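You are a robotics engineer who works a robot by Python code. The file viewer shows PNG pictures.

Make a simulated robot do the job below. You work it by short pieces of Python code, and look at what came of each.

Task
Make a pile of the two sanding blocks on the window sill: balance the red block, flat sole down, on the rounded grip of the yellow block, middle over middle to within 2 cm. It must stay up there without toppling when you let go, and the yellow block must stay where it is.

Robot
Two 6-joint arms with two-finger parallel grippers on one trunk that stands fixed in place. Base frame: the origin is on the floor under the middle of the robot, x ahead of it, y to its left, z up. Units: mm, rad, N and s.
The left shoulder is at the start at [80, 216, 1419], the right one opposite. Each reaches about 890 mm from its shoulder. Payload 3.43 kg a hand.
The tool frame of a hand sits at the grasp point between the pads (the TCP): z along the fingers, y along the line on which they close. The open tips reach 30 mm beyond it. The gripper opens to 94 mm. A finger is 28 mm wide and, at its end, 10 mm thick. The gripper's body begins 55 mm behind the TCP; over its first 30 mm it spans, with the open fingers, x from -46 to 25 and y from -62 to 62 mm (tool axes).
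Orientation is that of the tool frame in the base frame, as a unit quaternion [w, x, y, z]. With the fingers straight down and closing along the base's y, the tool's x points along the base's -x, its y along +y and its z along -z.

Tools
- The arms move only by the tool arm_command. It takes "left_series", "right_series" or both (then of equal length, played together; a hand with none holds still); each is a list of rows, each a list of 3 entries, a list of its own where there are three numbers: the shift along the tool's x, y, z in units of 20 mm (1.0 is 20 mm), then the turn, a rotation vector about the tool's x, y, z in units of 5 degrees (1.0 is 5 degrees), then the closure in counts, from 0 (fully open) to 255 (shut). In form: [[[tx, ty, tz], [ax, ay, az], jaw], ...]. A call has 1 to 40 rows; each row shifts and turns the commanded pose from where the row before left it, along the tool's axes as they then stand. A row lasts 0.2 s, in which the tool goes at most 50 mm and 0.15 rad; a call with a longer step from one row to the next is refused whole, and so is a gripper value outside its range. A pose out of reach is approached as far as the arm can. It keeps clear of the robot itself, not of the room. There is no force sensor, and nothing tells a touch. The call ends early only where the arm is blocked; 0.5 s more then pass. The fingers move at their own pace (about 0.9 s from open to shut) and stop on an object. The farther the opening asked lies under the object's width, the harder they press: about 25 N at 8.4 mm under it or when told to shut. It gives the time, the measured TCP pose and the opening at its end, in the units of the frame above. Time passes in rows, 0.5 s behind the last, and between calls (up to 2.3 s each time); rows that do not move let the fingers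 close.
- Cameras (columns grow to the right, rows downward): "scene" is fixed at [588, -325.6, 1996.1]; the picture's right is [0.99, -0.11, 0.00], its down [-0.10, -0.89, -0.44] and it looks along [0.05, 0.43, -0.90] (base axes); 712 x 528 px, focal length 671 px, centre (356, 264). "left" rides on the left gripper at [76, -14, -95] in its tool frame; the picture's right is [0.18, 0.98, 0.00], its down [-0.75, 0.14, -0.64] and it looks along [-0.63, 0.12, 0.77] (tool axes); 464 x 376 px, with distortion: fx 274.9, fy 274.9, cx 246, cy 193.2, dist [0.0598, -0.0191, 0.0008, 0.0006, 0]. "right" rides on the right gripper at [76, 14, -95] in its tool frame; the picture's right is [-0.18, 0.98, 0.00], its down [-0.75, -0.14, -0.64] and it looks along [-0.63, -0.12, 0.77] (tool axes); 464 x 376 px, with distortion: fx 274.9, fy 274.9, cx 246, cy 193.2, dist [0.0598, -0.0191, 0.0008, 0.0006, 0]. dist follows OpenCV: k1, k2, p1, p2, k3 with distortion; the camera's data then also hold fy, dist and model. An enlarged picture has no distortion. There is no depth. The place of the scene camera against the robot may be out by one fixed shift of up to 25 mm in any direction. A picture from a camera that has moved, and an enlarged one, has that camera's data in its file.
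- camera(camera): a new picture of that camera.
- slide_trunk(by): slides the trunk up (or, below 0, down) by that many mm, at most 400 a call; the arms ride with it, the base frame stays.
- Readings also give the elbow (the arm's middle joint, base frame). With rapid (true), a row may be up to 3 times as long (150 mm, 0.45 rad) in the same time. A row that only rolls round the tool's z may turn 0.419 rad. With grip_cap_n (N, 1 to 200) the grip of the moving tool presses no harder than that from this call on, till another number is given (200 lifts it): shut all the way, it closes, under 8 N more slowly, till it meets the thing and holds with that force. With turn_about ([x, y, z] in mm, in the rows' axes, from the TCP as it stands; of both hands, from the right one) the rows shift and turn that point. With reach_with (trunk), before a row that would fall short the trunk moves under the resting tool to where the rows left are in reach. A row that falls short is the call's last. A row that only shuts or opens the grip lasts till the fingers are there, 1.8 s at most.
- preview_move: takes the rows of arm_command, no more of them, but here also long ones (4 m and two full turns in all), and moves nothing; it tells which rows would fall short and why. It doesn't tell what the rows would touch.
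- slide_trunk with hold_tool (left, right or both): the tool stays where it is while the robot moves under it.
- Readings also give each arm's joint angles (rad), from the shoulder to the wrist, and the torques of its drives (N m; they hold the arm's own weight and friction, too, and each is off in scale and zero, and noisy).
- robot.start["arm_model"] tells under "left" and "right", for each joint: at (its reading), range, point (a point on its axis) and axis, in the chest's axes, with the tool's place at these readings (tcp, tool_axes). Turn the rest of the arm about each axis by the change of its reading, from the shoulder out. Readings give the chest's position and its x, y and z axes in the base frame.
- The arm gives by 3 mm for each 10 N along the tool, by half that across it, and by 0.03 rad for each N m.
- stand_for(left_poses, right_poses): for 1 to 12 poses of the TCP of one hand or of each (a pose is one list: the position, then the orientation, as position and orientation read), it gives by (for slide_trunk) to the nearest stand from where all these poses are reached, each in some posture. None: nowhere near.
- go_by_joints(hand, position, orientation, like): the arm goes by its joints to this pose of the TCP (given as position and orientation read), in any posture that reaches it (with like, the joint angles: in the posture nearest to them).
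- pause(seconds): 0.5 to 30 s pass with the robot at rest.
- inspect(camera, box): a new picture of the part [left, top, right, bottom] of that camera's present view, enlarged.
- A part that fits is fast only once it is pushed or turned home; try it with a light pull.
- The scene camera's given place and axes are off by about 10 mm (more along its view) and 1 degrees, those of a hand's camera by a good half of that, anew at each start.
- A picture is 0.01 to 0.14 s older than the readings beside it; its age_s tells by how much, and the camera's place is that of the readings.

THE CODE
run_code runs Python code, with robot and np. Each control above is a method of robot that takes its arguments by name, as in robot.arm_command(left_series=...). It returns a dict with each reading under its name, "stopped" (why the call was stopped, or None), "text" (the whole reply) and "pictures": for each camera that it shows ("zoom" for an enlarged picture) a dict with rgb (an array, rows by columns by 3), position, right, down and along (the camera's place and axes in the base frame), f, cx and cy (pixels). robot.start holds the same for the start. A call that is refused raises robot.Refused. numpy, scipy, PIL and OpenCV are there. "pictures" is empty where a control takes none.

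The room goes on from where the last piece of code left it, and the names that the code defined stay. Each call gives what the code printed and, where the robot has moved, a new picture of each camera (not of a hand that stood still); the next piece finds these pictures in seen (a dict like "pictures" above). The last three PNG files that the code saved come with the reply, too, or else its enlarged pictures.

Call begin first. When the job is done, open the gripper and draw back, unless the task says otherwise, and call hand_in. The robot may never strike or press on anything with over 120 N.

Request:
begin()

```text
The code runs in /workdir/runs/start0.
clock: 0.0
left_position: [452.0, 214.5, 912.9]
left_orientation: [0.0, 0.0, 1.0, 0.0]
left_opening: 94.0
left_joint angles: [0.0, 0.058, 0.0, 1.817, -0.002, -1.873, 0.0]
left_joint torques: [0.88, 9.47, -0.81, 6.94, 0.07, 0.04, -0.08]
left_elbow: [137.2, 216.9, 1058.8]
right_position: [565.9, -215.7, 913.3]
right_orientation: [0.0, 0.0, 1.0, 0.0]
right_opening: 94.0
right_joint angles: [0.0, 0.377, 0.0, 1.382, 0.0, -1.759, 0.0]
right_joint torques: [0.42, 12.78, -0.27, 6.91, -0.06, 0.06, -0.05]
right_elbow: [247.8, -216.2, 1093.9]
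trunk travel left (down, up): [-750.0, 90.0]
chest position: [1.2, 0.3, 1419.1]
chest axes: [[1.0, 0.0, -0.0002], [0.0, 1.0, 0.0], [0.0002, 0.0, 1.0]]
at 0 s; pictures: scene, right, left
```

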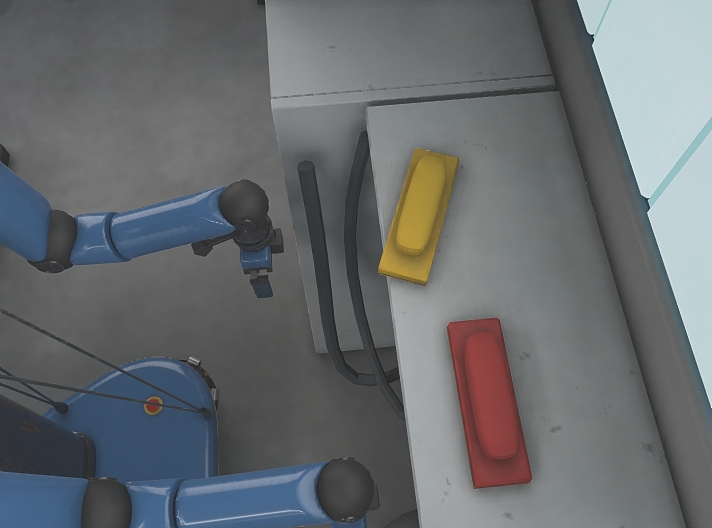

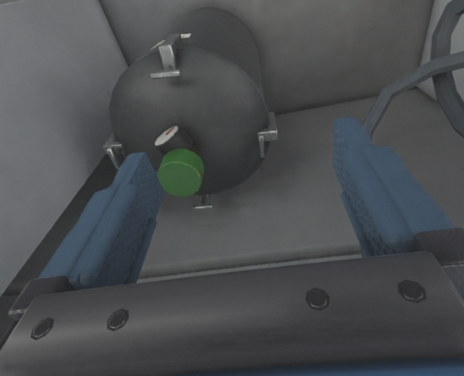

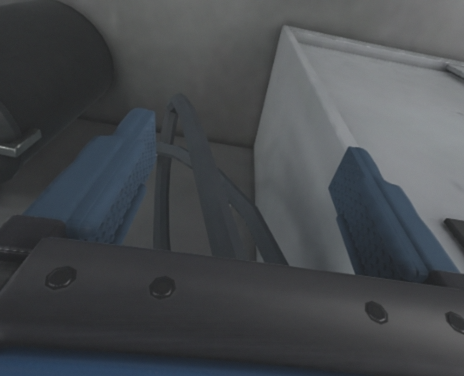

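```python
import json
s=robot.start
for k,v in s.items():
    if k=='pictures':
        for c,p in v.items():
            print(c,{a:(b if a!='rgb' else b.shape) for a,b in p.items()})
    else: print(k,v)
r=robot.inspect(camera='scene',box=[340,120,520,300])
r=robot.inspect(camera='scene',box=[400,300,600,500])
print(r['text'])
```

```text
stopped None
text clock: 0.0
left_position: [452.0, 214.5, 912.9]
left_orientation: [0.0, 0.0, 1.0, 0.0]
left_opening: 94.0
left_joint angles: [0.0, 0.058, 0.0, 1.817, -0.002, -1.873, 0.0]
left_joint torques: [0.88, 9.47, -0.81, 6.94, 0.07, 0.04, -0.08]
left_elbow: [137.2, 216.9, 1058.8]
right_position: [565.9, -215.7, 913.3]
right_orientation: [0.0, 0.0, 1.0, 0.0]
right_opening: 94.0
right_joint angles: [0.0, 0.377, 0.0, 1.382, 0.0, -1.759, 0.0]
right_joint torques: [0.42, 12.78, -0.27, 6.91, -0.06, 0.06, -0.05]
right_elbow: [247.8, -216.2, 1093.9]
trunk travel left (down, up): [-750.0, 90.0]
chest position: [1.2, 0.3, 1419.1]
chest axes: [[1.0, 0.0, -0.0002], [0.0, 1.0, 0.0], [0.0002, 0.0, 1.0]]
clock 0.0
left_position [452.0, 214.5, 912.9]
left_orientation [0.0, 0.0, 1.0, 0.0]
left_opening 94.0
left_joint angles [0.0, 0.058, 0.0, 1.817, -0.002, -1.873, 0.0]
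left_joint torques [0.88, 9.47, -0.81, 6.94, 0.07, 0.04, -0.08]
left_elbow [137.2, 216.9, 1058.8]
right_position [565.9, -215.7, 913.3]
right_orientation [0.0, 0.0, 1.0, 0.0]
right_opening 94.0
right_joint angles [0.0, 0.377, 0.0, 1.382, 0.0, -1.759, 0.0]
right_joint torques [0.42, 12.78, -0.27, 6.91, -0.06, 0.06, -0.05]
right_elbow [247.8, -216.2, 1093.9]
trunk travel left (down, up) [-750.0, 90.0]
chest position [1.2, 0.3, 1419.1]
chest axes [[1.0, 0.0, -0.0002], [0.0, 1.0, 0.0], [0.0002, 0.0, 1.0]]
scene {'position': array([ 588. , -325.6, 1996.1]), 'right': array([ 0.9942, -0.1078,  0.    ]), 'down': array([-0.0969, -0.894 , -0.4375]), 'along': array([ 0.0472,  0.4349, -0.8992]), 'f': 671.1, 'cx': 356.0, 'cy': 264.0, 'age_s': 0.027, 'rgb': (528, 712, 3)}
right {'position': array([ 491.9, -200.9, 1008.5]), 'right': array([1.852e-01, 9.827e-01, 1.000e-04]), 'down': array([ 0.7539, -0.142 ,  0.6414]), 'along': array([ 0.6303, -0.1187, -0.7672]), 'f': 274.9, 'cx': 246.0, 'cy': 193.2, 'fy': 274.9, 'dist': array([ 0.0598, -0.0191,  0.0008,  0.0006,  0.    ]), 'model': 'radial', 'age_s': 0.05, 'rgb': (376, 464, 3)}
left {'position': array([ 375.8,  201.8, 1007.8]), 'right': array([-0.1846,  0.9828,  0.0015]), 'down': array([0.7536, 0.1406, 0.6422]), 'along': array([ 0.6309,  0.1197, -0.7666]), 'f': 274.9, 'cx': 246.0, 'cy': 193.2, 'fy': 274.9, 'dist': array([ 0.0598, -0.0191,  0.0008,  0.0006,  0.    ]), 'model': 'radial', 'age_s': 0.032, 'rgb': (376, 464, 3)}
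arm_model {'left': {'at': [-0.00087, 0.05707, 0.0, 1.81759, -0.0014, -1.87291, -0.00017], 'range': [[-1.8675, 1.8675], [-1.15192, 2.16421], [0.0, 0.0], [0.03491, 2.56563], [-2.86234, 2.86234], [-2.00713, 2.00713], [-3.00197, 3.00197]], 'point': [[79.7, 215.6, 102.1], [79.7, 215.6, 0.2], [85.9, 215.6, -108.3], [137.4, 215.6, -359.5], [245.4, 215.5, -364.4], [451.4, 215.3, -299.7], [451.6, 215.4, -369.7]], 'axis': [[-0.0002, 0.0, 1.0], [-0.0008, -1.0, 0.0], [0.0, 0.0, 0.0], [-0.0008, -1.0, 0.0], [-0.9541, 0.0008, -0.2994], [-0.0004, -1.0, -0.0013], [-0.0019, -0.0013, 1.0]], 'slides': [False, False, False, False, False, False, False], 'tcp': [451.8, 215.6, -504.7], 'tool_axes': [[-1.0, 0.0006, -0.0019], [0.0006, 1.0, 0.0013], [0.0019, 0.0013, -1.0]]}, 'right': {'at': [0.0, 0.37769, 0.0, 1.3823, 0.0, -1.75999, 0.0], 'range': [[-1.8675, 1.8675], [-1.15192, 2.16421], [0.0, 0.0], [0.03491, 2.56563], [-2.86234, 2.86234], [-2.00713, 2.00713], [-3.00197, 3.00197]], 'point': [[79.7, -215.6, 102.1], [79.7, -215.6, 0.2], [119.8, -215.6, -100.8], [247.8, -215.6, -323.0], [354.6, -215.6, -340.2], [566.7, -215.7, -299.6], [566.7, -215.7, -369.6]], 'axis': [[0.0002, 0.0, -1.0], [0.0, -1.0, 0.0], [0.0, 0.0, 0.0], [0.0, -1.0, 0.0], [0.9821, 0.0, 0.1882], [-0.0001, -1.0, 0.0001], [0.0002, -0.0001, -1.0]], 'slides': [False, False, False, False, False, False, False], 'tcp': [566.7, -215.7, -504.6], 'tool_axes': [[-1.0, 0.0001, -0.0002], [0.0001, 1.0, -0.0001], [0.0002, -0.0001, -1.0]]}}
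2.64 times; it has an f, cx and cy of its own
at 0 s; pictures: 002_zoom.png, 003_zoom.png
```

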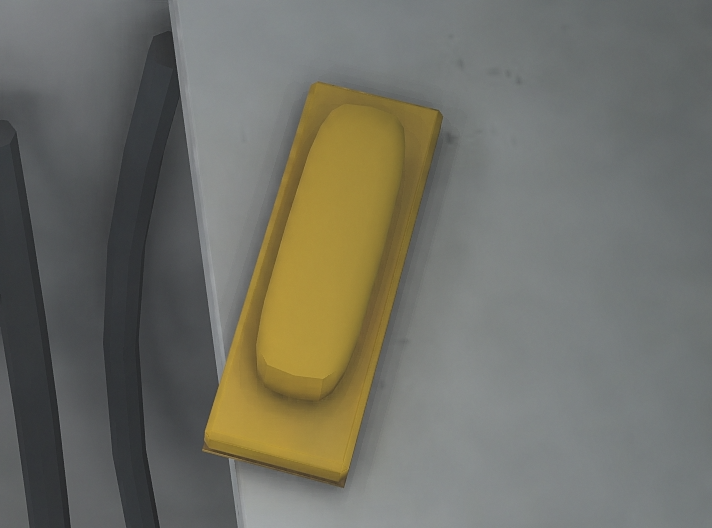

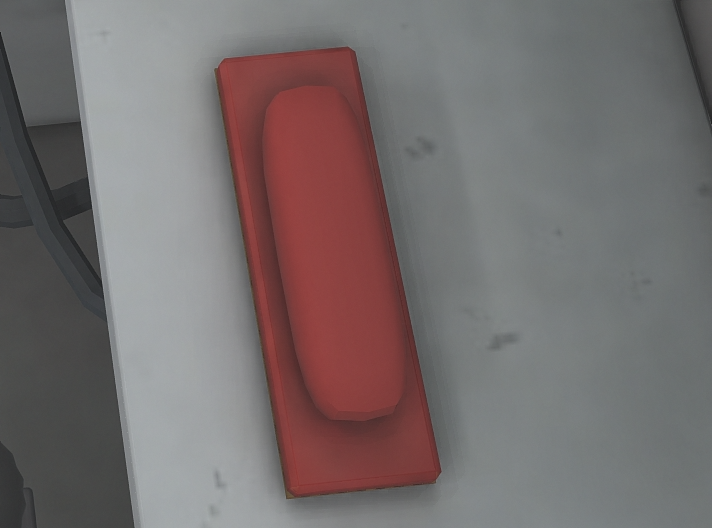

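```python
from scipy.spatial.transform import Rotation as Rot, Slerp
import cv2
from PIL import Image
np.set_printoptions(precision=3,suppress=True,linewidth=150)
state=dict(robot.start)
def q2R(q): return Rot.from_quat([q[1],q[2],q[3],q[0]]).as_matrix()
def R2q(R):
    q=Rot.from_matrix(R).as_quat(); return [q[3],q[0],q[1],q[2]]
def upd(r):
    for k,v in r.items():
        if k not in('pictures',): state[k]=v
    return r
def pose(h): return np.array(state[h+'_position'],float),q2R(state[h+'_orientation'])
jaw={'left':0,'right':0}
def rows_between(p0,R0,p1,R1,j,step=25,astep=0.08,n=None):
    rv=Rot.from_matrix(R0.T@R1).as_rotvec()
    if n is None: n=max(1,int(np.ceil(max(np.linalg.norm(p1-p0)/step,np.linalg.norm(rv)/astep))))
    rows=[];R=R0.copy()
    for i in range(n):
        d=R.T@((p1-p0)/n)
        rows.append([(d/20).tolist(),(np.degrees(rv/n)/5).tolist(),j])
        R=R@Rot.from_rotvec(rv/n).as_matrix()
    return rows
Rdown=np.array([[-1,0,0],[0,1,0],[0,0,-1.]])
def Rz(d): return Rot.from_euler('z',d,degrees=True).as_matrix()
def Ry(d): return Rot.from_euler('y',d,degrees=True).as_matrix()
def Rx(d): return Rot.from_euler('x',d,degrees=True).as_matrix()
def ori(yaw,tilt,roll=0): # tilt: fingers lean forward from straight down
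    return Rz(yaw)@Ry(-tilt)@Rdown@Rz(roll)
def show(r,h):
    print('stopped',r['stopped'],'t',r.get('clock'),h,r[h+'_position'],r[h+'_orientation'],'open',r[h+'_opening'],'\n q',r[h+'_joint angles'],'tau',r[h+'_joint torques'],'elbow',r[h+'_elbow'],'chest',r['chest position'])
def prev(h,p1,R1,**k):
    p0,R0=pose(h); rows=rows_between(p0,R0,np.array(p1,float),R1,jaw[h],**k)
    return robot.preview_move(**{h+'_series':rows})['text']
def move(h,p1,R1,extra={},**k):
    p0,R0=pose(h); rows=rows_between(p0,R0,np.array(p1,float),R1,jaw[h],**k)
    r=upd(robot.arm_command(**{h+'_series':rows},**extra)); show(r,h); return r
def ray(P,u,v):
    if 'dist' in P and P.get('dist') is not None:
        K=np.array([[P['f'],0,P['cx']],[0,P.get('fy',P['f']),P['cy']],[0,0,1]])
        x,y=cv2.undistortPoints(np.array([[[u,v]]],float),K,np.array(P['dist']))[0,0]
    else: x=(u-P['cx'])/P['f'];y=(v-P['cy'])/P['f']
    d=np.array(P['right'])*x+np.array(P['down'])*y+np.array(P['along'])
    return np.array(P['position']),d/np.linalg.norm(d)
def onz(P,u,v,z):
    o,d=ray(P,u,v); return o+d*(z-o[2])/d[2]
def proj(P,X):
    X=np.atleast_2d(X)-np.array(P['position'])
    c=np.stack([X@np.array(P['right']),X@np.array(P['down']),X@np.array(P['along'])],1)
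    x=c[:,0]/c[:,2];y=c[:,1]/c[:,2]
    if 'dist' in P and P.get('dist') is not None:
        k1,k2,p1,p2,k3=P['dist'];r2=x*x+y*y;g=1+k1*r2+k2*r2**2+k3*r2**3
        x,y=x*g+2*p1*x*y+p2*(r2+2*x*x),y*g+p1*(r2+2*y*y)+2*p2*x*y
    return np.stack([x*P['f']+P['cx'],y*P.get('fy',P['f'])+P['cy']],1)
def tri(rays):
    A=np.zeros((3,3));b=np.zeros(3)
    for o,d in rays:
        M=np.eye(3)-np.outer(d,d);A+=M;b+=M@o
    X=np.linalg.solve(A,b)
    return X,[round(float(np.linalg.norm((np.eye(3)-np.outer(d,d))@(X-o))),1) for o,d in rays]
S0=robot.start['pictures']['scene']
for z in (900,1000,1100):
    print(z,[onz(S0,*p,z).round() for p in [(415,149),(459,157),(427,284),(378,273),(447,322),(499,318),(532,482),(474,488),(367,107),(418,527),(556,92),(683,527)]])
print(prev('right',[540,-215,1250],ori(0,35)))
print(prev('left',[500,215,1250],ori(0,35)))
```

```text
900 [array([789., 444., 900.]), array([872., 416., 900.]), array([768., 151., 900.]), array([683., 182., 900.]), array([791.,  76., 900.]), array([883.,  73., 900.]), array([ 879., -203.,  900.]), array([ 787., -202.,  900.]), array([707., 558., 900.]), array([ 691., -249.,  900.]), array([1101.,  554.,  900.]), array([1093., -293.,  900.])]
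1000 [array([ 771.,  374., 1000.]), array([ 846.,  348., 1000.]), array([ 751.,  108., 1000.]), array([ 674.,  136., 1000.]), array([ 773.,   39., 1000.]), array([ 856.,   37., 1000.]), array([ 852., -214., 1000.]), array([ 769., -214., 1000.]), array([ 696.,  477., 1000.]), array([ 682., -256., 1000.]), array([1054.,  474., 1000.]), array([1047., -296., 1000.])]
1100 [array([ 752.,  303., 1100.]), array([ 821.,  280., 1100.]), array([ 735.,   64., 1100.]), array([ 666.,   90., 1100.]), array([ 754.,    2., 1100.]), array([ 829.,    0., 1100.]), array([ 826., -226., 1100.]), array([ 751., -225., 1100.]), array([ 685.,  397., 1100.]), array([ 673., -263., 1100.]), array([1007.,  394., 1100.]), array([1001., -299., 1100.])]
right hand would fall short: row 8, 9, 10, 11, 12, 13, 14 (row 8: joint 5 at its end (1 is at the shoulder); short by 22.0 mm and 0.035 rad; no clear posture reaches the last pose from here; it does with the tool turned by [0.157, -0.192, 0.105] rad about the base axes; with reach_with the robot looks for a place from which the rows are in reach)
left hand would fall short: row 5, 6, 7, 8, 9, 10, 11, 12, 13, 14 (row 5: joint 5 at its end (1 is at the shoulder); short by 13.0 mm and 0.017 rad; no clear posture reaches the last pose from here; it does with the tool turned by [0.297, -0.367, 0.209] rad about the base axes; with reach_with the robot looks for a place from which the rows are in reach)
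at 0 s; pictures: scene
```

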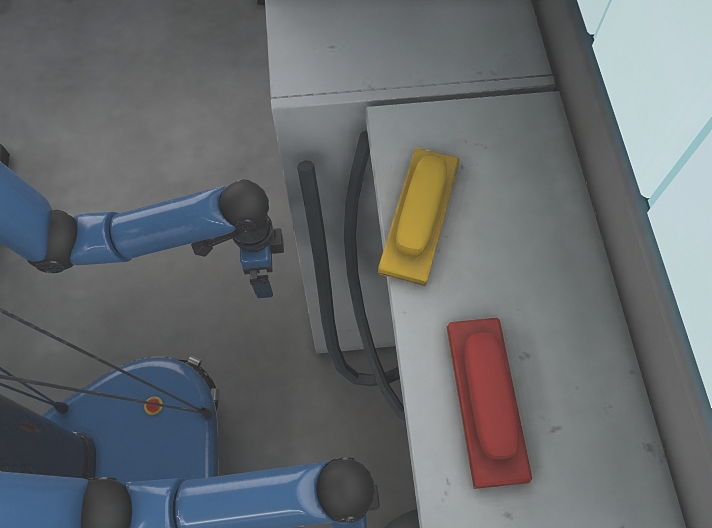

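```python
from scipy.optimize import least_squares
AM=robot.start['arm_model']
def fk(h,q,chest=None,full=False):
    m=AM[h]; T=np.eye(4); pts=[]
    for i in range(7):
        a=np.array(m['axis'][i]);p=np.array(m['point'][i])
        pts.append(T[:3,:3]@p+T[:3,3])
        if np.linalg.norm(a)<.5: continue
        R=Rot.from_rotvec(a/np.linalg.norm(a)*(q[i]-m['at'][i])).as_matrix()
        M=np.eye(4);M[:3,:3]=R;M[:3,3]=p-R@p;T=T@M
    c=np.array(state['chest position'] if chest is None else chest)
    p=T[:3,:3]@np.array(m['tcp'])+T[:3,3]+c
    R=T[:3,:3]@np.array(m['tool_axes']).T
    return (p,R,np.array(pts)+c) if full else (p,R)
idx=[0,1,3,4,5,6]
def ik(h,p,R,q0=None,cz=None):
    q0=np.array(state[h+'_joint angles'] if q0 is None else q0,float)
    chest=None if cz is None else [1.2,0.3,cz]
    rg=np.array(AM[h]['range'])[idx]
    def f(x):
        q=np.zeros(7);q[idx]=x;pp,RR=fk(h,q,chest)
        return np.r_[pp-p,200*Rot.from_matrix(RR@R.T).as_rotvec()]
    s=least_squares(f,np.clip(q0[idx],rg[:,0]+1e-3,rg[:,1]-1e-3),bounds=(rg[:,0],rg[:,1]))
    q=np.zeros(7);q[idx]=s.x
    return q,round(float(np.linalg.norm(s.fun)),1)
r=upd(robot.slide_trunk(by=85)); show(r,'left');show(r,'right')
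for h,p in (('right',[580,-150,1250]),('left',[560,215,1250])):
    for t in (30,40,50,60):
        print(h,t,ik(h,np.array(p),ori(0,t)))
```

```text
stopped None t 1.6 left [452.7, 214.8, 998.3] [0.0, 0.0, 1.0, 0.0] open 94.0 
 q [0.0, 0.058, 0.0, 1.815, -0.002, -1.871, 0.0] tau [0.58, 9.76, -0.76, 6.89, 0.06, -0.08, -0.03] elbow [134.9, 217.2, 1144.6] chest [0.1, 0.7, 1504.3]
stopped None t 1.6 right [567.3, -216.0, 997.7] [-0.001, 0.0, 1.0, 0.0] open 94.0 
 q [0.0, 0.377, 0.0, 1.381, 0.0, -1.759, 0.0] tau [0.53, 13.37, 0.31, 6.89, -0.08, 0.04, -0.03] elbow [248.2, -218.0, 1181.7] chest [0.1, 0.7, 1504.3]
right 30 (array([-0.162,  0.437,  0.   ,  2.079, -0.089, -1.996,  0.104]), 0.0)
right 40 (array([-0.175,  0.336,  0.   ,  2.164, -0.115, -1.809,  0.107]), 0.0)
right 50 (array([-0.187,  0.23 ,  0.   ,  2.222, -0.143, -1.589,  0.119]), 0.0)
right 60 (array([-0.199,  0.125,  0.   ,  2.249, -0.176, -1.34 ,  0.141]), 0.0)
left 30 (array([-0.004,  0.376,  0.   ,  2.173, -0.002, -2.007,  0.002]), 4.2)
left 40 (array([-0.004,  0.284,  0.   ,  2.251, -0.003, -1.838,  0.002]), 0.0)
left 50 (array([-0.004,  0.173,  0.   ,  2.307, -0.003, -1.608,  0.003]), 0.0)
left 60 (array([-0.004,  0.062,  0.   ,  2.331, -0.004, -1.346,  0.003]), 0.0)
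at 2 s; pictures: scene, right, left
```

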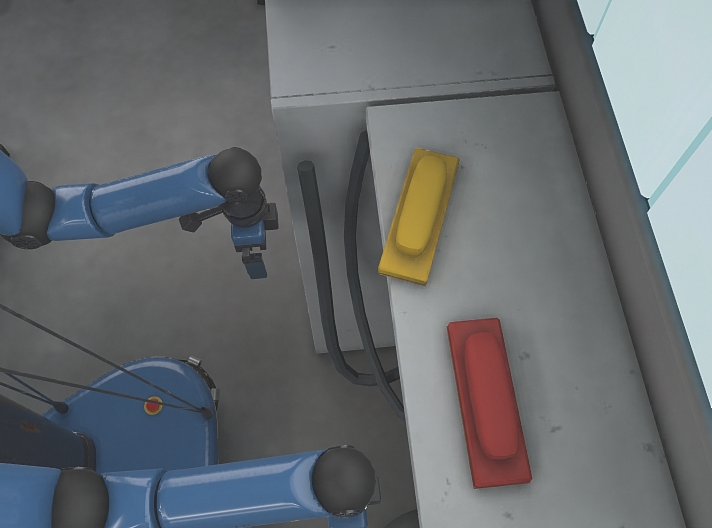

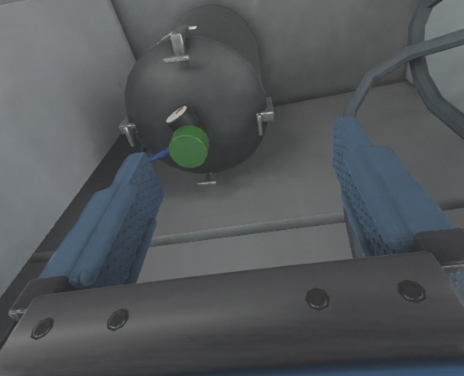

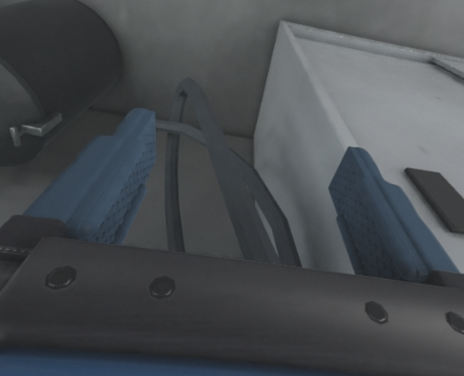

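```python
print(prev('left',[510,215,1270],ori(0,47)))
print(prev('right',[540,-150,1270],ori(0,45)))
r=move('left',[510,215,1270],ori(0,47))
r=move('right',[540,-150,1270],ori(0,45))
```

```text
every row is in reach
every row is in reach
stopped None t 4.4 left [510.2, 215.0, 1271.3] [0.398, 0.0, 0.917, 0.001] open 94.0 
 q [-0.002, 0.154, 0.0, 2.48, -0.003, -1.815, 0.0] tau [0.67, 9.09, -0.77, 5.02, 0.04, 0.97, -0.11] elbow [173.1, 217.2, 1150.7] chest [1.0, -0.0, 1503.2]
stopped None t 7.2 right [539.2, -149.9, 1270.6] [0.384, 0.0, 0.923, 0.001] open 94.0 
 q [-0.208, 0.255, 0.0, 2.351, -0.15, -1.824, 0.112] tau [1.18, 9.86, 0.18, 4.52, -0.1, 0.99, -0.07] elbow [205.1, -190.3, 1161.1] chest [0.5, 0.4, 1503.2]
at 7 s; pictures: scene, right, left
```

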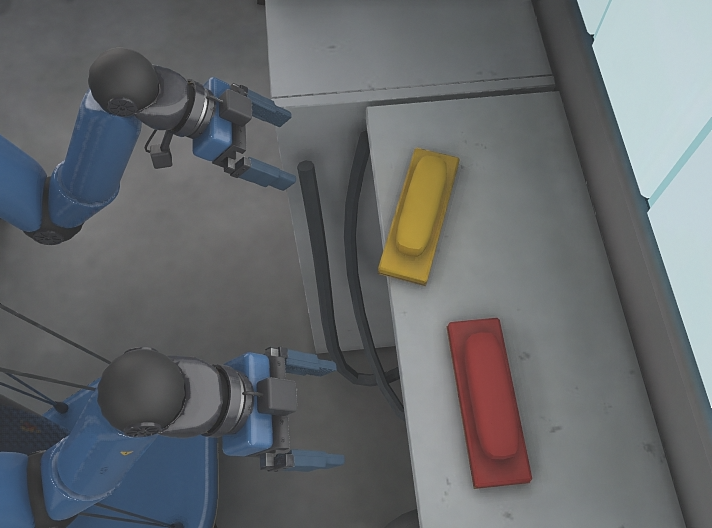

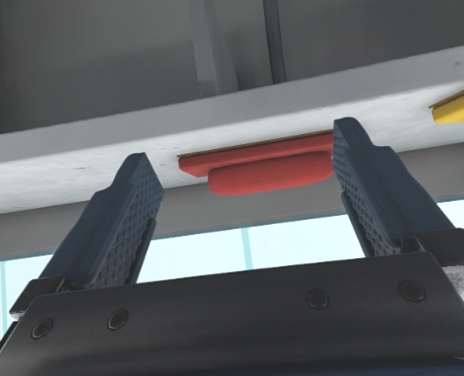

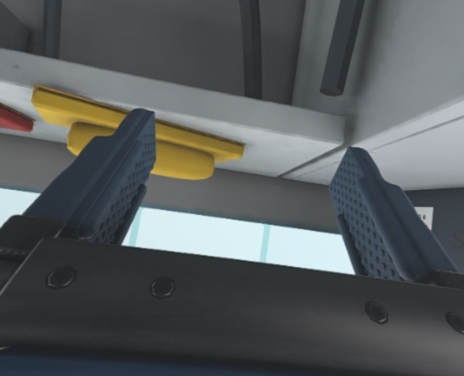

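```python
L1=seen['left'];R1=seen['right']
print('yellow near corner',tri([ray(S0,378,274),ray(L1,35,87)]))
print('yellow far-left corner',tri([ray(S0,415,151),ray(L1,244,146)]))
print('red corner',tri([ray(S0,474,489),ray(R1,178,155)]))
print('sill corner',tri([ray(S0,367,107),ray(L1,345,143)]))
zl=robot.inspect(camera='left',box=[20,60,260,220])['pictures']['zoom']
zr=robot.inspect(camera='right',box=[160,100,360,220])['pictures']['zoom']
```

```text
yellow near corner (array([ 654.272,   38.646, 1198.036]), [4.6, 4.6])
yellow far-left corner (array([ 733.876,  231.151, 1198.248]), [0.1, 0.1])
red corner (array([ 730.179, -241.908, 1199.912]), [5.1, 5.1])
sill corner (array([ 674.729,  332.047, 1188.409]), [5.2, 5.2])
at 7 s; pictures: 014_zoom.png, 015_zoom.png
```

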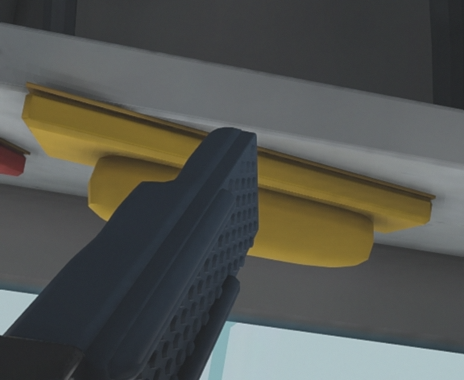

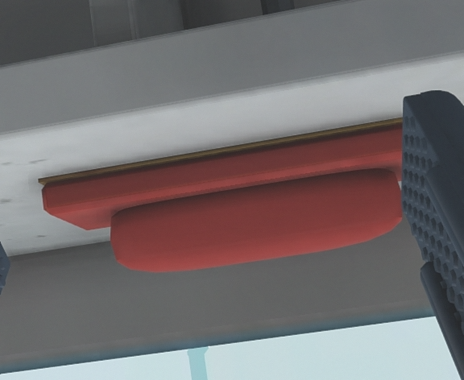

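```python
Z={}
Z['s_yn']=robot.inspect(camera='scene',box=[350,210,469,298])['pictures']['zoom']
Z['s_yf']=robot.inspect(camera='scene',box=[375,135,494,223])['pictures']['zoom']
Z['s_rn']=robot.inspect(camera='scene',box=[440,412,559,500])['pictures']['zoom']
Z['s_rf']=robot.inspect(camera='scene',box=[420,305,539,393])['pictures']['zoom']
Z['l1']=zl;Z['r1']=zr
for z in (1195,):
    print(z,[onz(S0,*p,z).round() for p in [(415,151),(459,159),(427,286),(378,274),(447,324),(499,320),(532,483),(474,489),(367,107),(418,527),(556,92),(683,527)]])
print(ik('right',np.array([645,-68,1270]),ori(67,60)))
print(ik('right',np.array([645,-68,1270]),ori(67,50)))
for cz in (1504,1470,1440,1410):
  for lean in (0,15,25,35):
    for ft in (0,5,10):
        R=Ry(-ft)@ori(90,lean)
        print(cz,lean,ft,ik('right',np.array([763,-138,1228]),R,q0=[0,1,0,.5,0,-1.5,-1.5],cz=cz),ik('right',np.array([724,120,1275]),ori(68,lean),q0=[0,1,0,.5,0,-1.5,-1.5],cz=cz)[1])
```

```text
1195 [array([ 734.,  233., 1195.]), array([ 795.,  213., 1195.]), array([ 719.,   20., 1195.]), array([ 657.,   44., 1195.]), array([ 736.,  -35., 1195.]), array([ 803.,  -37., 1195.]), array([ 800., -237., 1195.]), array([ 733., -237., 1195.]), array([ 675.,  320., 1195.]), array([ 664., -270., 1195.]), array([ 963.,  318., 1195.]), array([ 957., -302., 1195.])]
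(array([ 0.033,  0.543,  0.   ,  1.669,  0.942, -1.62 , -0.846]), 0.0)
(array([-0.005,  0.604,  0.   ,  1.665,  0.797, -1.753, -0.797]), 0.0)
1504 0 0 (array([-0.113,  1.365,  0.   ,  0.218,  0.   , -1.568, -1.458]), 4.3) 29.1
1504 0 5 (array([-0.116,  1.19 ,  0.   ,  0.585, -0.01 , -1.689, -1.456]), 0.0) 29.1
1504 0 10 (array([-0.119,  1.083,  0.   ,  0.8  , -0.021, -1.711, -1.456]), 0.0) 29.1
1504 15 0 (array([-0.036,  1.355,  0.   ,  0.218,  0.262, -1.556, -1.536]), 2.1) 1.7
1504 15 5 (array([-0.037,  1.161,  0.   ,  0.625,  0.26 , -1.685, -1.503]), 0.0) 1.7
1504 15 10 (array([-0.038,  1.063,  0.   ,  0.822,  0.257, -1.696, -1.5  ]), 0.0) 1.7
1504 25 0 (array([ 0.013,  1.337,  0.   ,  0.218,  0.436, -1.552, -1.59 ]), 2.9) 0.0
1504 25 5 (array([ 0.014,  1.158,  0.   ,  0.592,  0.439, -1.66 , -1.544]), 0.0) 0.0
1504 25 10 (array([ 0.014,  1.06 ,  0.   ,  0.788,  0.441, -1.67 , -1.54 ]), 0.0) 0.0
1504 35 0 (array([ 0.059,  1.311,  0.   ,  0.218,  0.608, -1.551, -1.643]), 5.4) 0.0
1504 35 5 (array([ 0.06 ,  1.178,  0.   ,  0.496,  0.616, -1.618, -1.611]), 0.0) 0.0
1504 35 10 (array([ 0.062,  1.071,  0.   ,  0.71 ,  0.622, -1.636, -1.599]), 0.0) 0.0
1470 0 0 (array([-0.113,  1.415,  0.   ,  0.218,  0.   , -1.624, -1.458]), 2.4) 28.9
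1470 0 5 (array([-0.116,  1.221,  0.   ,  0.627, -0.01 , -1.762, -1.457]), 0.0) 28.9
1470 0 10 (array([-0.119,  1.121,  0.   ,  0.83 , -0.021, -1.779, -1.458]), 0.0) 28.9
1470 15 0 (array([-0.036,  1.39 ,  0.   ,  0.248,  0.262, -1.627, -1.519]), 0.0) 1.2
1470 15 5 (array([-0.037,  1.191,  0.   ,  0.669,  0.263, -1.757, -1.483]), 0.0) 1.2
1470 15 10 (array([-0.038,  1.1  ,  0.   ,  0.854,  0.26 , -1.763, -1.482]), 0.0) 1.2
1470 25 0 (array([ 0.014,  1.386,  0.   ,  0.218,  0.437, -1.606, -1.569]), 0.3) 0.0
1470 25 5 (array([ 0.014,  1.183,  0.   ,  0.647,  0.444, -1.733, -1.51 ]), 0.0) 0.0
1470 25 10 (array([ 0.014,  1.093,  0.   ,  0.828,  0.445, -1.736, -1.508]), 0.0) 0.0
1470 35 0 (array([ 0.059,  1.361,  0.   ,  0.218,  0.61 , -1.603, -1.615]), 2.3) 0.0
1470 35 5 (array([ 0.06 ,  1.188,  0.   ,  0.581,  0.62 , -1.696, -1.556]), 0.0) 0.0
1470 35 10 (array([ 0.062,  1.097,  0.   ,  0.766,  0.626, -1.701, -1.552]), 0.0) 0.0
1440 0 0 (array([-0.113,  1.458,  0.   ,  0.218,  0.   , -1.67 , -1.458]), 1.7) 29.6
1440 0 5 (array([-0.116,  1.259,  0.   ,  0.642, -0.01 , -1.814, -1.458]), 0.0) 29.6
1440 0 10 (array([-0.119,  1.162,  0.   ,  0.841, -0.021, -1.831, -1.459]), 0.0) 29.6
1440 15 0 (array([-0.036,  1.389,  0.   ,  0.344,  0.265, -1.719, -1.494]), 0.0) 1.8
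1440 15 5 (array([-0.037,  1.228,  0.   ,  0.686,  0.266, -1.809, -1.469]), 0.0) 1.8
1440 15 10 (array([-0.038,  1.139,  0.   ,  0.868,  0.263, -1.815, -1.468]), 0.0) 1.8
1440 25 0 (array([ 0.014,  1.371,  0.   ,  0.344,  0.441, -1.708, -1.522]), 0.0) 0.0
1440 25 5 (array([ 0.014,  1.216,  0.   ,  0.673,  0.449, -1.785, -1.484]), 0.0) 0.0
1440 25 10 (array([ 0.014,  1.13 ,  0.   ,  0.848,  0.45 , -1.787, -1.483]), 0.0) 0.0
1440 35 0 (array([ 0.059,  1.404,  0.   ,  0.218,  0.612, -1.645, -1.59 ]), 0.5) 0.0
1440 35 5 (array([ 0.06 ,  1.213,  0.   ,  0.622,  0.626, -1.75 , -1.516]), 0.0) 0.0
1440 35 10 (array([ 0.062,  1.128,  0.   ,  0.795,  0.632, -1.75 , -1.515]), 0.0) 0.0
1410 0 0 (array([-0.113,  1.502,  0.   ,  0.218,  0.   , -1.713, -1.458]), 2.0) 31.2
1410 0 5 (array([-0.116,  1.306,  0.   ,  0.638, -0.01 , -1.857, -1.458]), 0.0) 31.2
1410 0 10 (array([-0.119,  1.209,  0.   ,  0.839, -0.022, -1.875, -1.46 ]), 0.0) 31.2
1410 15 0 (array([-0.036,  1.434,  0.   ,  0.342,  0.267, -1.76 , -1.483]), 0.0) 3.2
1410 15 5 (array([-0.037,  1.273,  0.   ,  0.686,  0.269, -1.852, -1.457]), 0.0) 3.2
1410 15 10 (array([-0.038,  1.185,  0.   ,  0.869,  0.266, -1.86 , -1.455]), 0.0) 3.2
1410 25 0 (array([ 0.014,  1.405,  0.   ,  0.366,  0.445, -1.758, -1.497]), 0.0) 0.0
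1410 25 5 (array([ 0.014,  1.258,  0.   ,  0.68 ,  0.454, -1.829, -1.462]), 0.0) 0.0
1410 25 10 (array([ 0.014,  1.174,  0.   ,  0.854,  0.455, -1.832, -1.461]), 0.0) 0.0
1410 35 0 (array([ 0.059,  1.409,  0.   ,  0.302,  0.618, -1.719, -1.538]), 0.0) 0.0
1410 35 5 (array([ 0.06 ,  1.249,  0.   ,  0.641,  0.633, -1.794, -1.483]), 0.0) 0.0
1410 35 10 (array([ 0.062,  1.167,  0.   ,  0.81 ,  0.639, -1.794, -1.483]), 0.0) 0.0
at 7 s; pictures: 017_zoom.png, 018_zoom.png, 019_zoom.png
```

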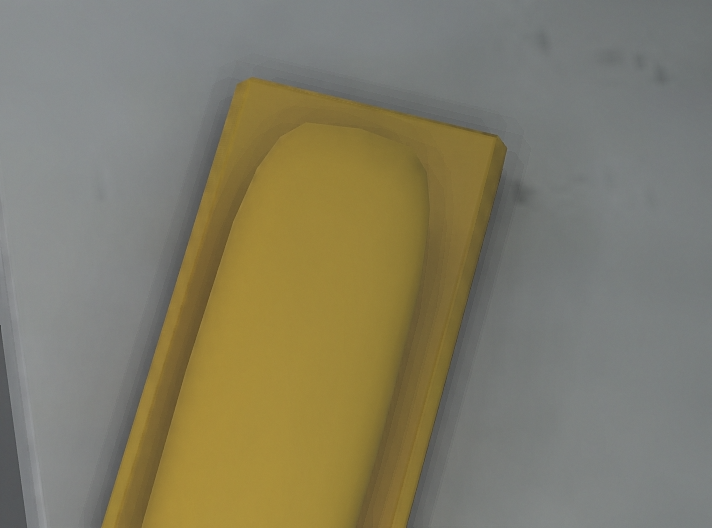

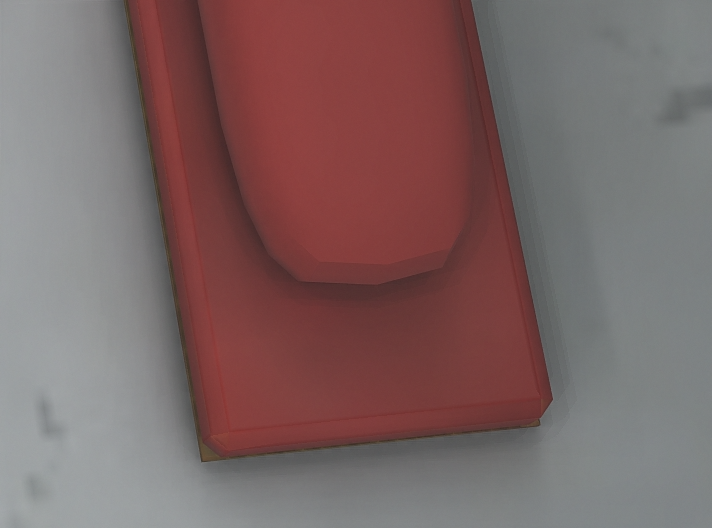

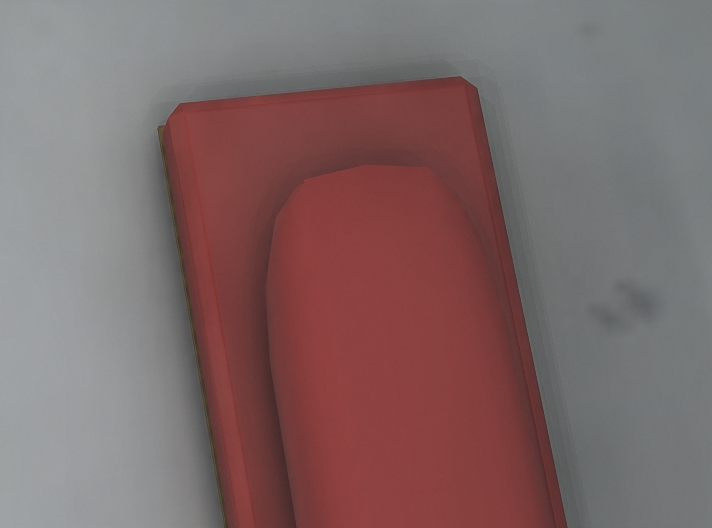

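```python
print(prev('right',[630,-85,1275],ori(67,55)))
r=move('right',[630,-85,1275],ori(67,55))
```

```text
every row is in reach
stopped None t 10.6 right [631.0, -86.1, 1274.7] [0.385, -0.489, 0.741, 0.252] open 94.0 
 q [0.047, 0.546, 0.0, 1.738, 0.888, -1.733, -0.801] tau [1.14, 13.81, 0.15, 5.73, 0.68, 0.93, 0.02] elbow [301.2, -228.9, 1213.6] chest [1.0, 0.1, 1503.2]
at 11 s; pictures: scene, right
```

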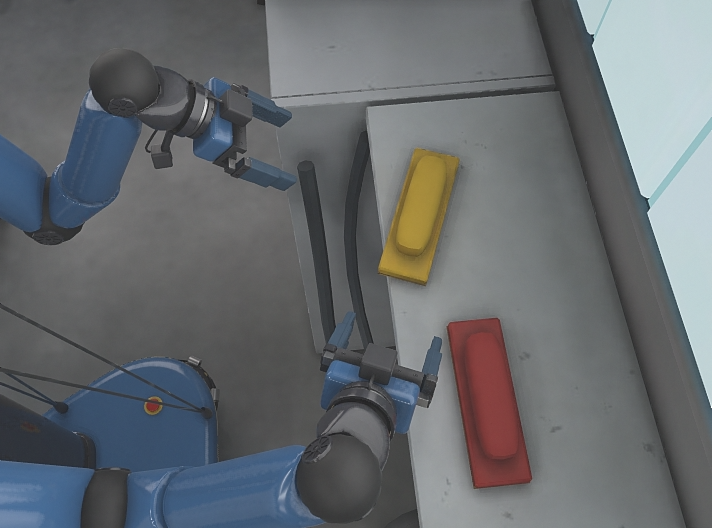

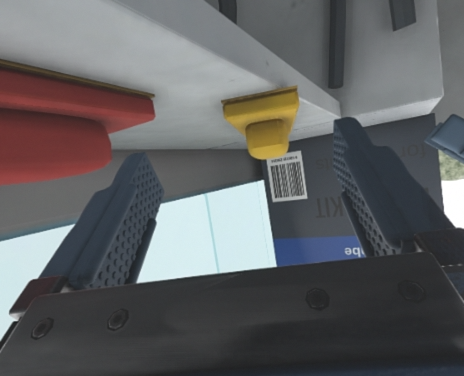

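```python
def virt(P,target,fov_mm,size=(900,700),up=(0,0,1)):
    o=np.array(P['position']);a=np.array(target,float)-o;dist=np.linalg.norm(a);a/=dist
    rt=np.cross(a,up);rt/=np.linalg.norm(rt);dn=np.cross(a,rt)
    f=size[0]*dist/fov_mm
    V=dict(position=o,right=rt,down=dn,along=a,f=f,cx=size[0]/2,cy=size[1]/2)
    u,v=np.meshgrid(np.arange(size[0]),np.arange(size[1]))
    X=o+((u.ravel()-V['cx'])/f)[:,None]*rt*100+((v.ravel()-V['cy'])/f)[:,None]*dn*100+a*100
    m=proj(P,X).astype(np.float32).reshape(size[1],size[0],2)
    V['rgb']=cv2.remap(np.ascontiguousarray(P['rgb']),m[...,0],m[...,1],cv2.INTER_CUBIC)
    return V
def save(P,name,gain=1):
    Image.fromarray(np.clip(P['rgb'].astype(float)*gain,0,255).astype(np.uint8)).save(name)
def zoom(cam,box): return robot.inspect(camera=cam,box=[int(round(b)) for b in box])['pictures']['zoom']
R2=seen['right']
Z['r2_y']=zoom('right',[208,78,312,166])
print({k:v for k,v in Z['r2_y'].items() if k!='rgb'},Z['r2_y']['rgb'].shape)
V=virt(Z['r2_y'],[690,40,1215],95);save(V,'a.png',1.4)
Z['r2_g']=zoom('right',[229,105,306,167])
V2=virt(Z['r2_g'],[700,60,1226],70);save(V2,'b.png',1.4)
save(Z['s_yn'],'c.png',1.3)
```

```text
{'position': array([ 569.7, -190.9, 1266.2]), 'right': array([-0.862,  0.484,  0.148]), 'down': array([ 0.092, -0.138,  0.986]), 'along': array([0.498, 0.864, 0.074]), 'f': 1199.7, 'cx': 171.3, 'cy': 498.4, 'age_s': 0.035} (380, 464, 3)
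at 11 s; pictures: a.png, b.png, c.png
```

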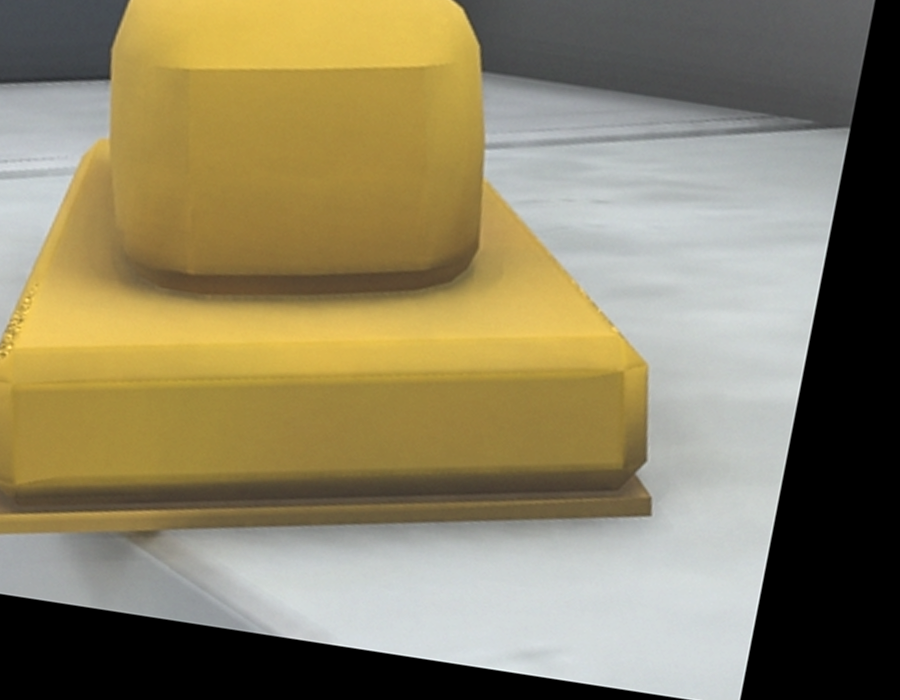

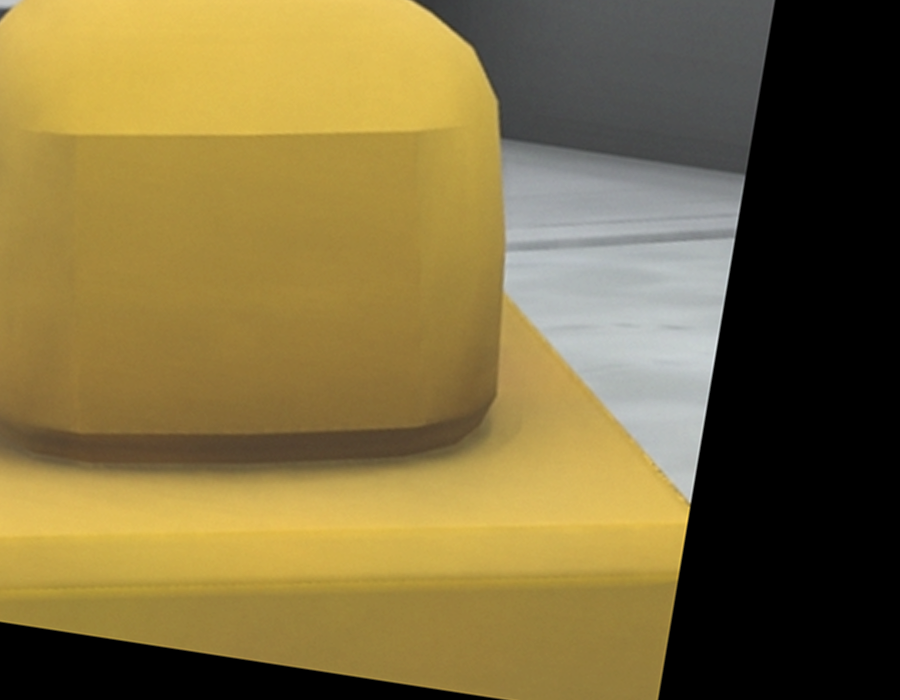

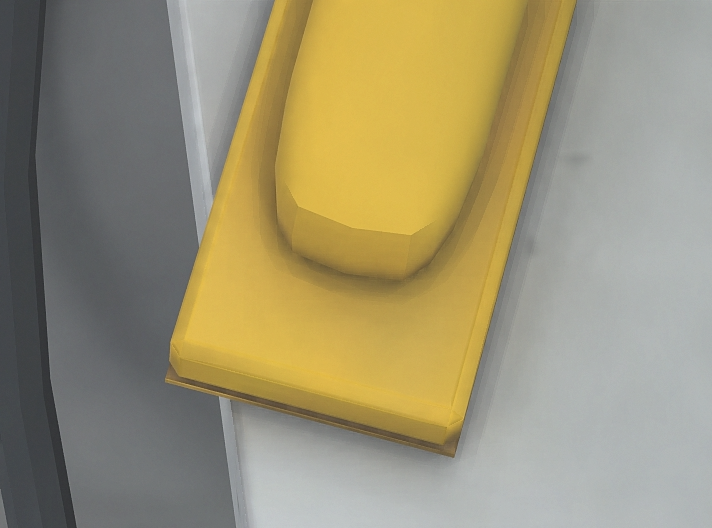

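```python
V=virt(Z['r2_y'],[690,50,1225],105);save(V,'a.png',1.3)
V2=virt(Z['r2_g'],[700,70,1238],70);save(V2,'b.png',1.3)
V3=virt(zr,[765,-138,1220],240,size=(1000,500));save(V3,'c.png',1.5)
```

```text
at 11 s; pictures: a.png, b.png, c.png
```

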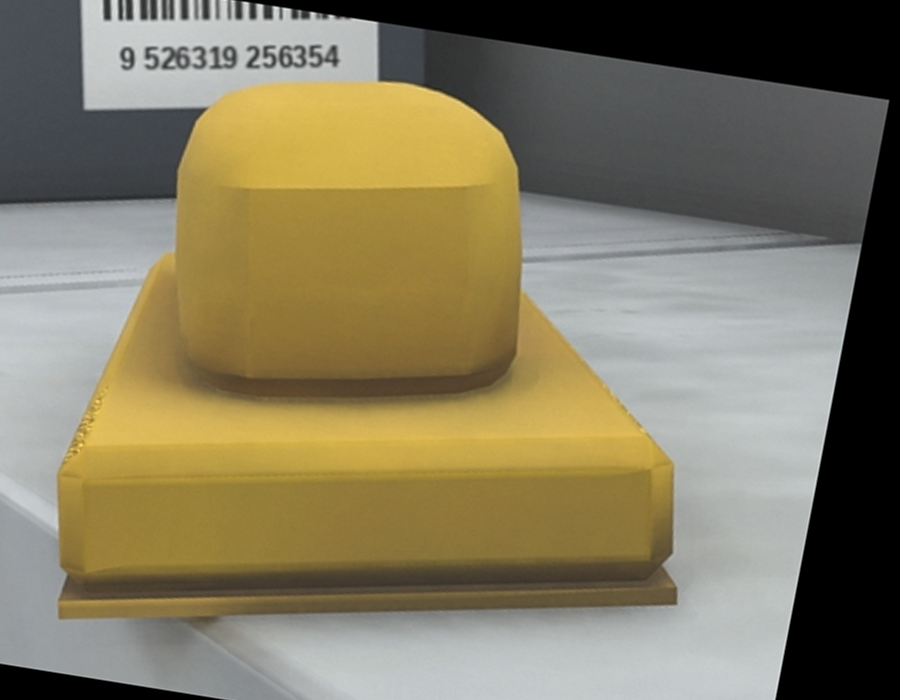

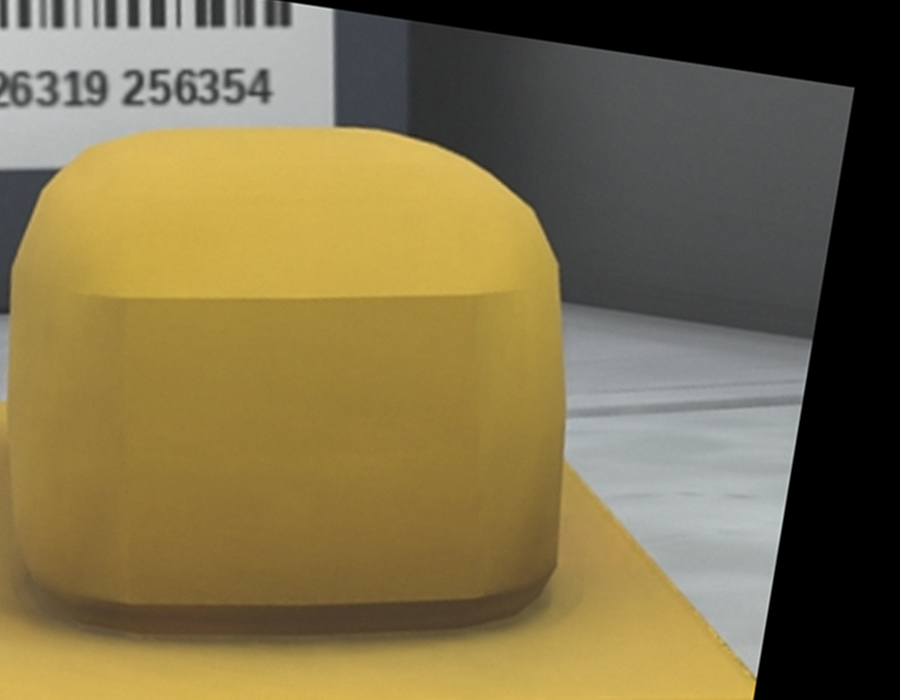

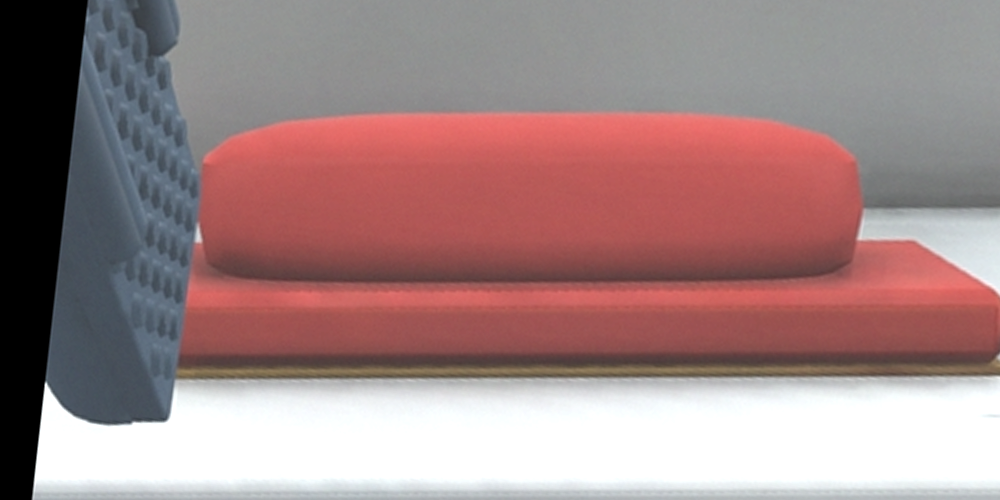

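```python
import time
TP={}  # tool pose for each zoom
TP['r1']=(np.array([539.2,-149.9,1270.6]),q2R([0.384,0.0,0.923,0.001]))
TP['r2_y']=TP['r2_g']=pose('right')
Z['r2_r']=zoom('right',[70,70,174,156]);TP['r2_r']=pose('right')
print(prev('right',[675,5,1320],ori(68,25)))
r=move('right',[675,5,1320],ori(68,25))
```

```text
every row is in reach
stopped None t 12.6 right [675.5, 7.0, 1319.6] [0.178, -0.547, 0.809, 0.124] open 94.0 
 q [-0.246, 0.955, 0.0, 1.333, 0.389, -1.997, -0.73] tau [0.61, 18.48, -0.02, 5.9, 0.32, 0.53, 0.02] elbow [388.0, -138.0, 1323.3] chest [0.9, 0.3, 1503.2]
at 13 s; pictures: scene, right, 025_zoom.png
```

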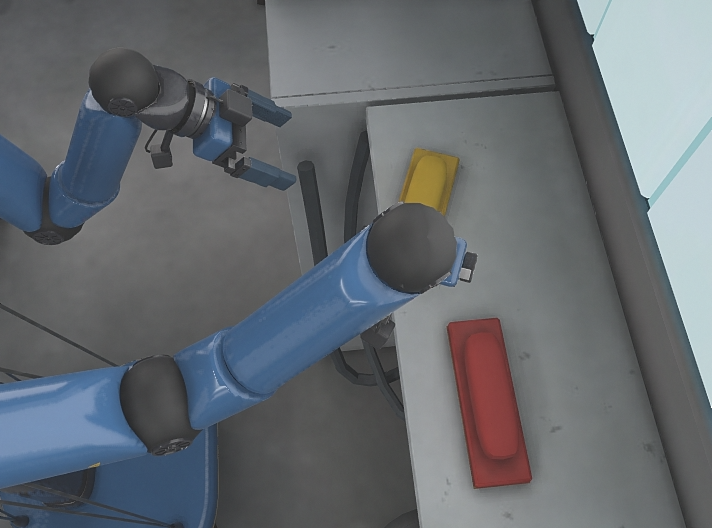

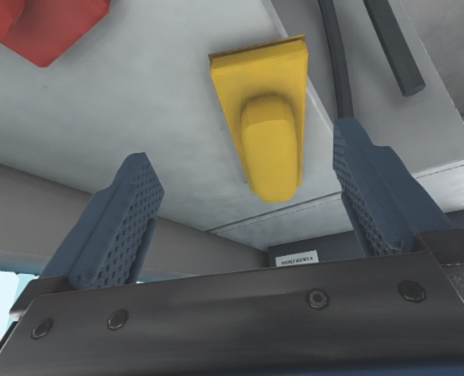

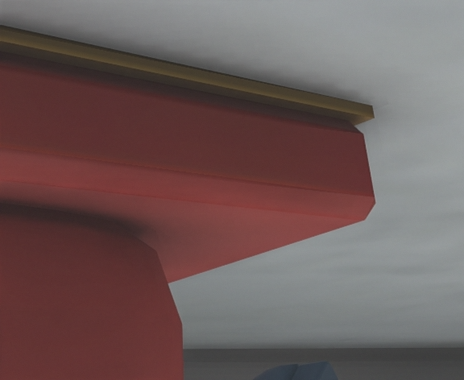

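```python
def snap(key,cam,box):
    Z[key]=zoom(cam,box);Z[key]['cam']=cam
    if cam!='scene': TP[key]=pose(cam)
    return Z[key]
def grip(h,j,n=1,**k):
    jaw[h]=j
    r=upd(robot.arm_command(**{h+'_series':[[[0,0,0],[0,0,0],j]]*n},**k));show(r,h);return r
snap('r3_yn','right',[195,20,320,122]);snap('r3_yf','right',[205,110,330,212]);snap('r3_r','right',[10,0,135,102])
snap('f94','right',[110,80,370,290]);FO={'f94':state['right_opening']}
grip('right',140);snap('f40','right',[160,90,320,220]);FO['f40']=state['right_opening']
grip('right',255);snap('f0','right',[190,100,290,181]);FO['f0']=state['right_opening']
grip('right',0)
print(FO)
for k in ('f94','f40','f0'):
    Image.fromarray(cv2.resize(Z[k]['rgb'],None,fx=2,fy=2,interpolation=cv2.INTER_CUBIC)).save(k+'.png')
```

```text
stopped None t 13.8 right [675.0, 7.0, 1320.0] [0.178, -0.547, 0.809, 0.124] open 41.9 
 q [-0.246, 0.955, 0.0, 1.335, 0.389, -1.998, -0.728] tau [1.08, 18.66, -0.13, 5.65, 0.3, 0.51, -0.12] elbow [388.0, -138.0, 1323.3] chest [0.8, 0.4, 1503.2]
stopped None t 14.8 right [674.6, 6.6, 1320.4] [0.178, -0.546, 0.809, 0.123] open 0.3 
 q [-0.246, 0.955, 0.0, 1.335, 0.389, -1.998, -0.728] tau [0.69, 18.54, -0.34, 5.93, 0.28, 0.52, -0.02] elbow [388.0, -138.0, 1323.3] chest [0.8, 0.1, 1503.2]
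stopped None t 16.2 right [673.5, 8.2, 1319.0] [0.177, -0.547, 0.809, 0.125] open 93.9 
 q [-0.246, 0.956, 0.0, 1.33, 0.389, -1.997, -0.728] tau [0.49, 18.25, -0.01, 6.05, 0.28, 0.49, -0.05] elbow [386.8, -139.2, 1325.0] chest [0.8, 0.2, 1503.2]
{'f94': 94.0, 'f40': 41.9, 'f0': 0.3}
at 16 s; pictures: scene, f94.png, f40.png, f0.png
```

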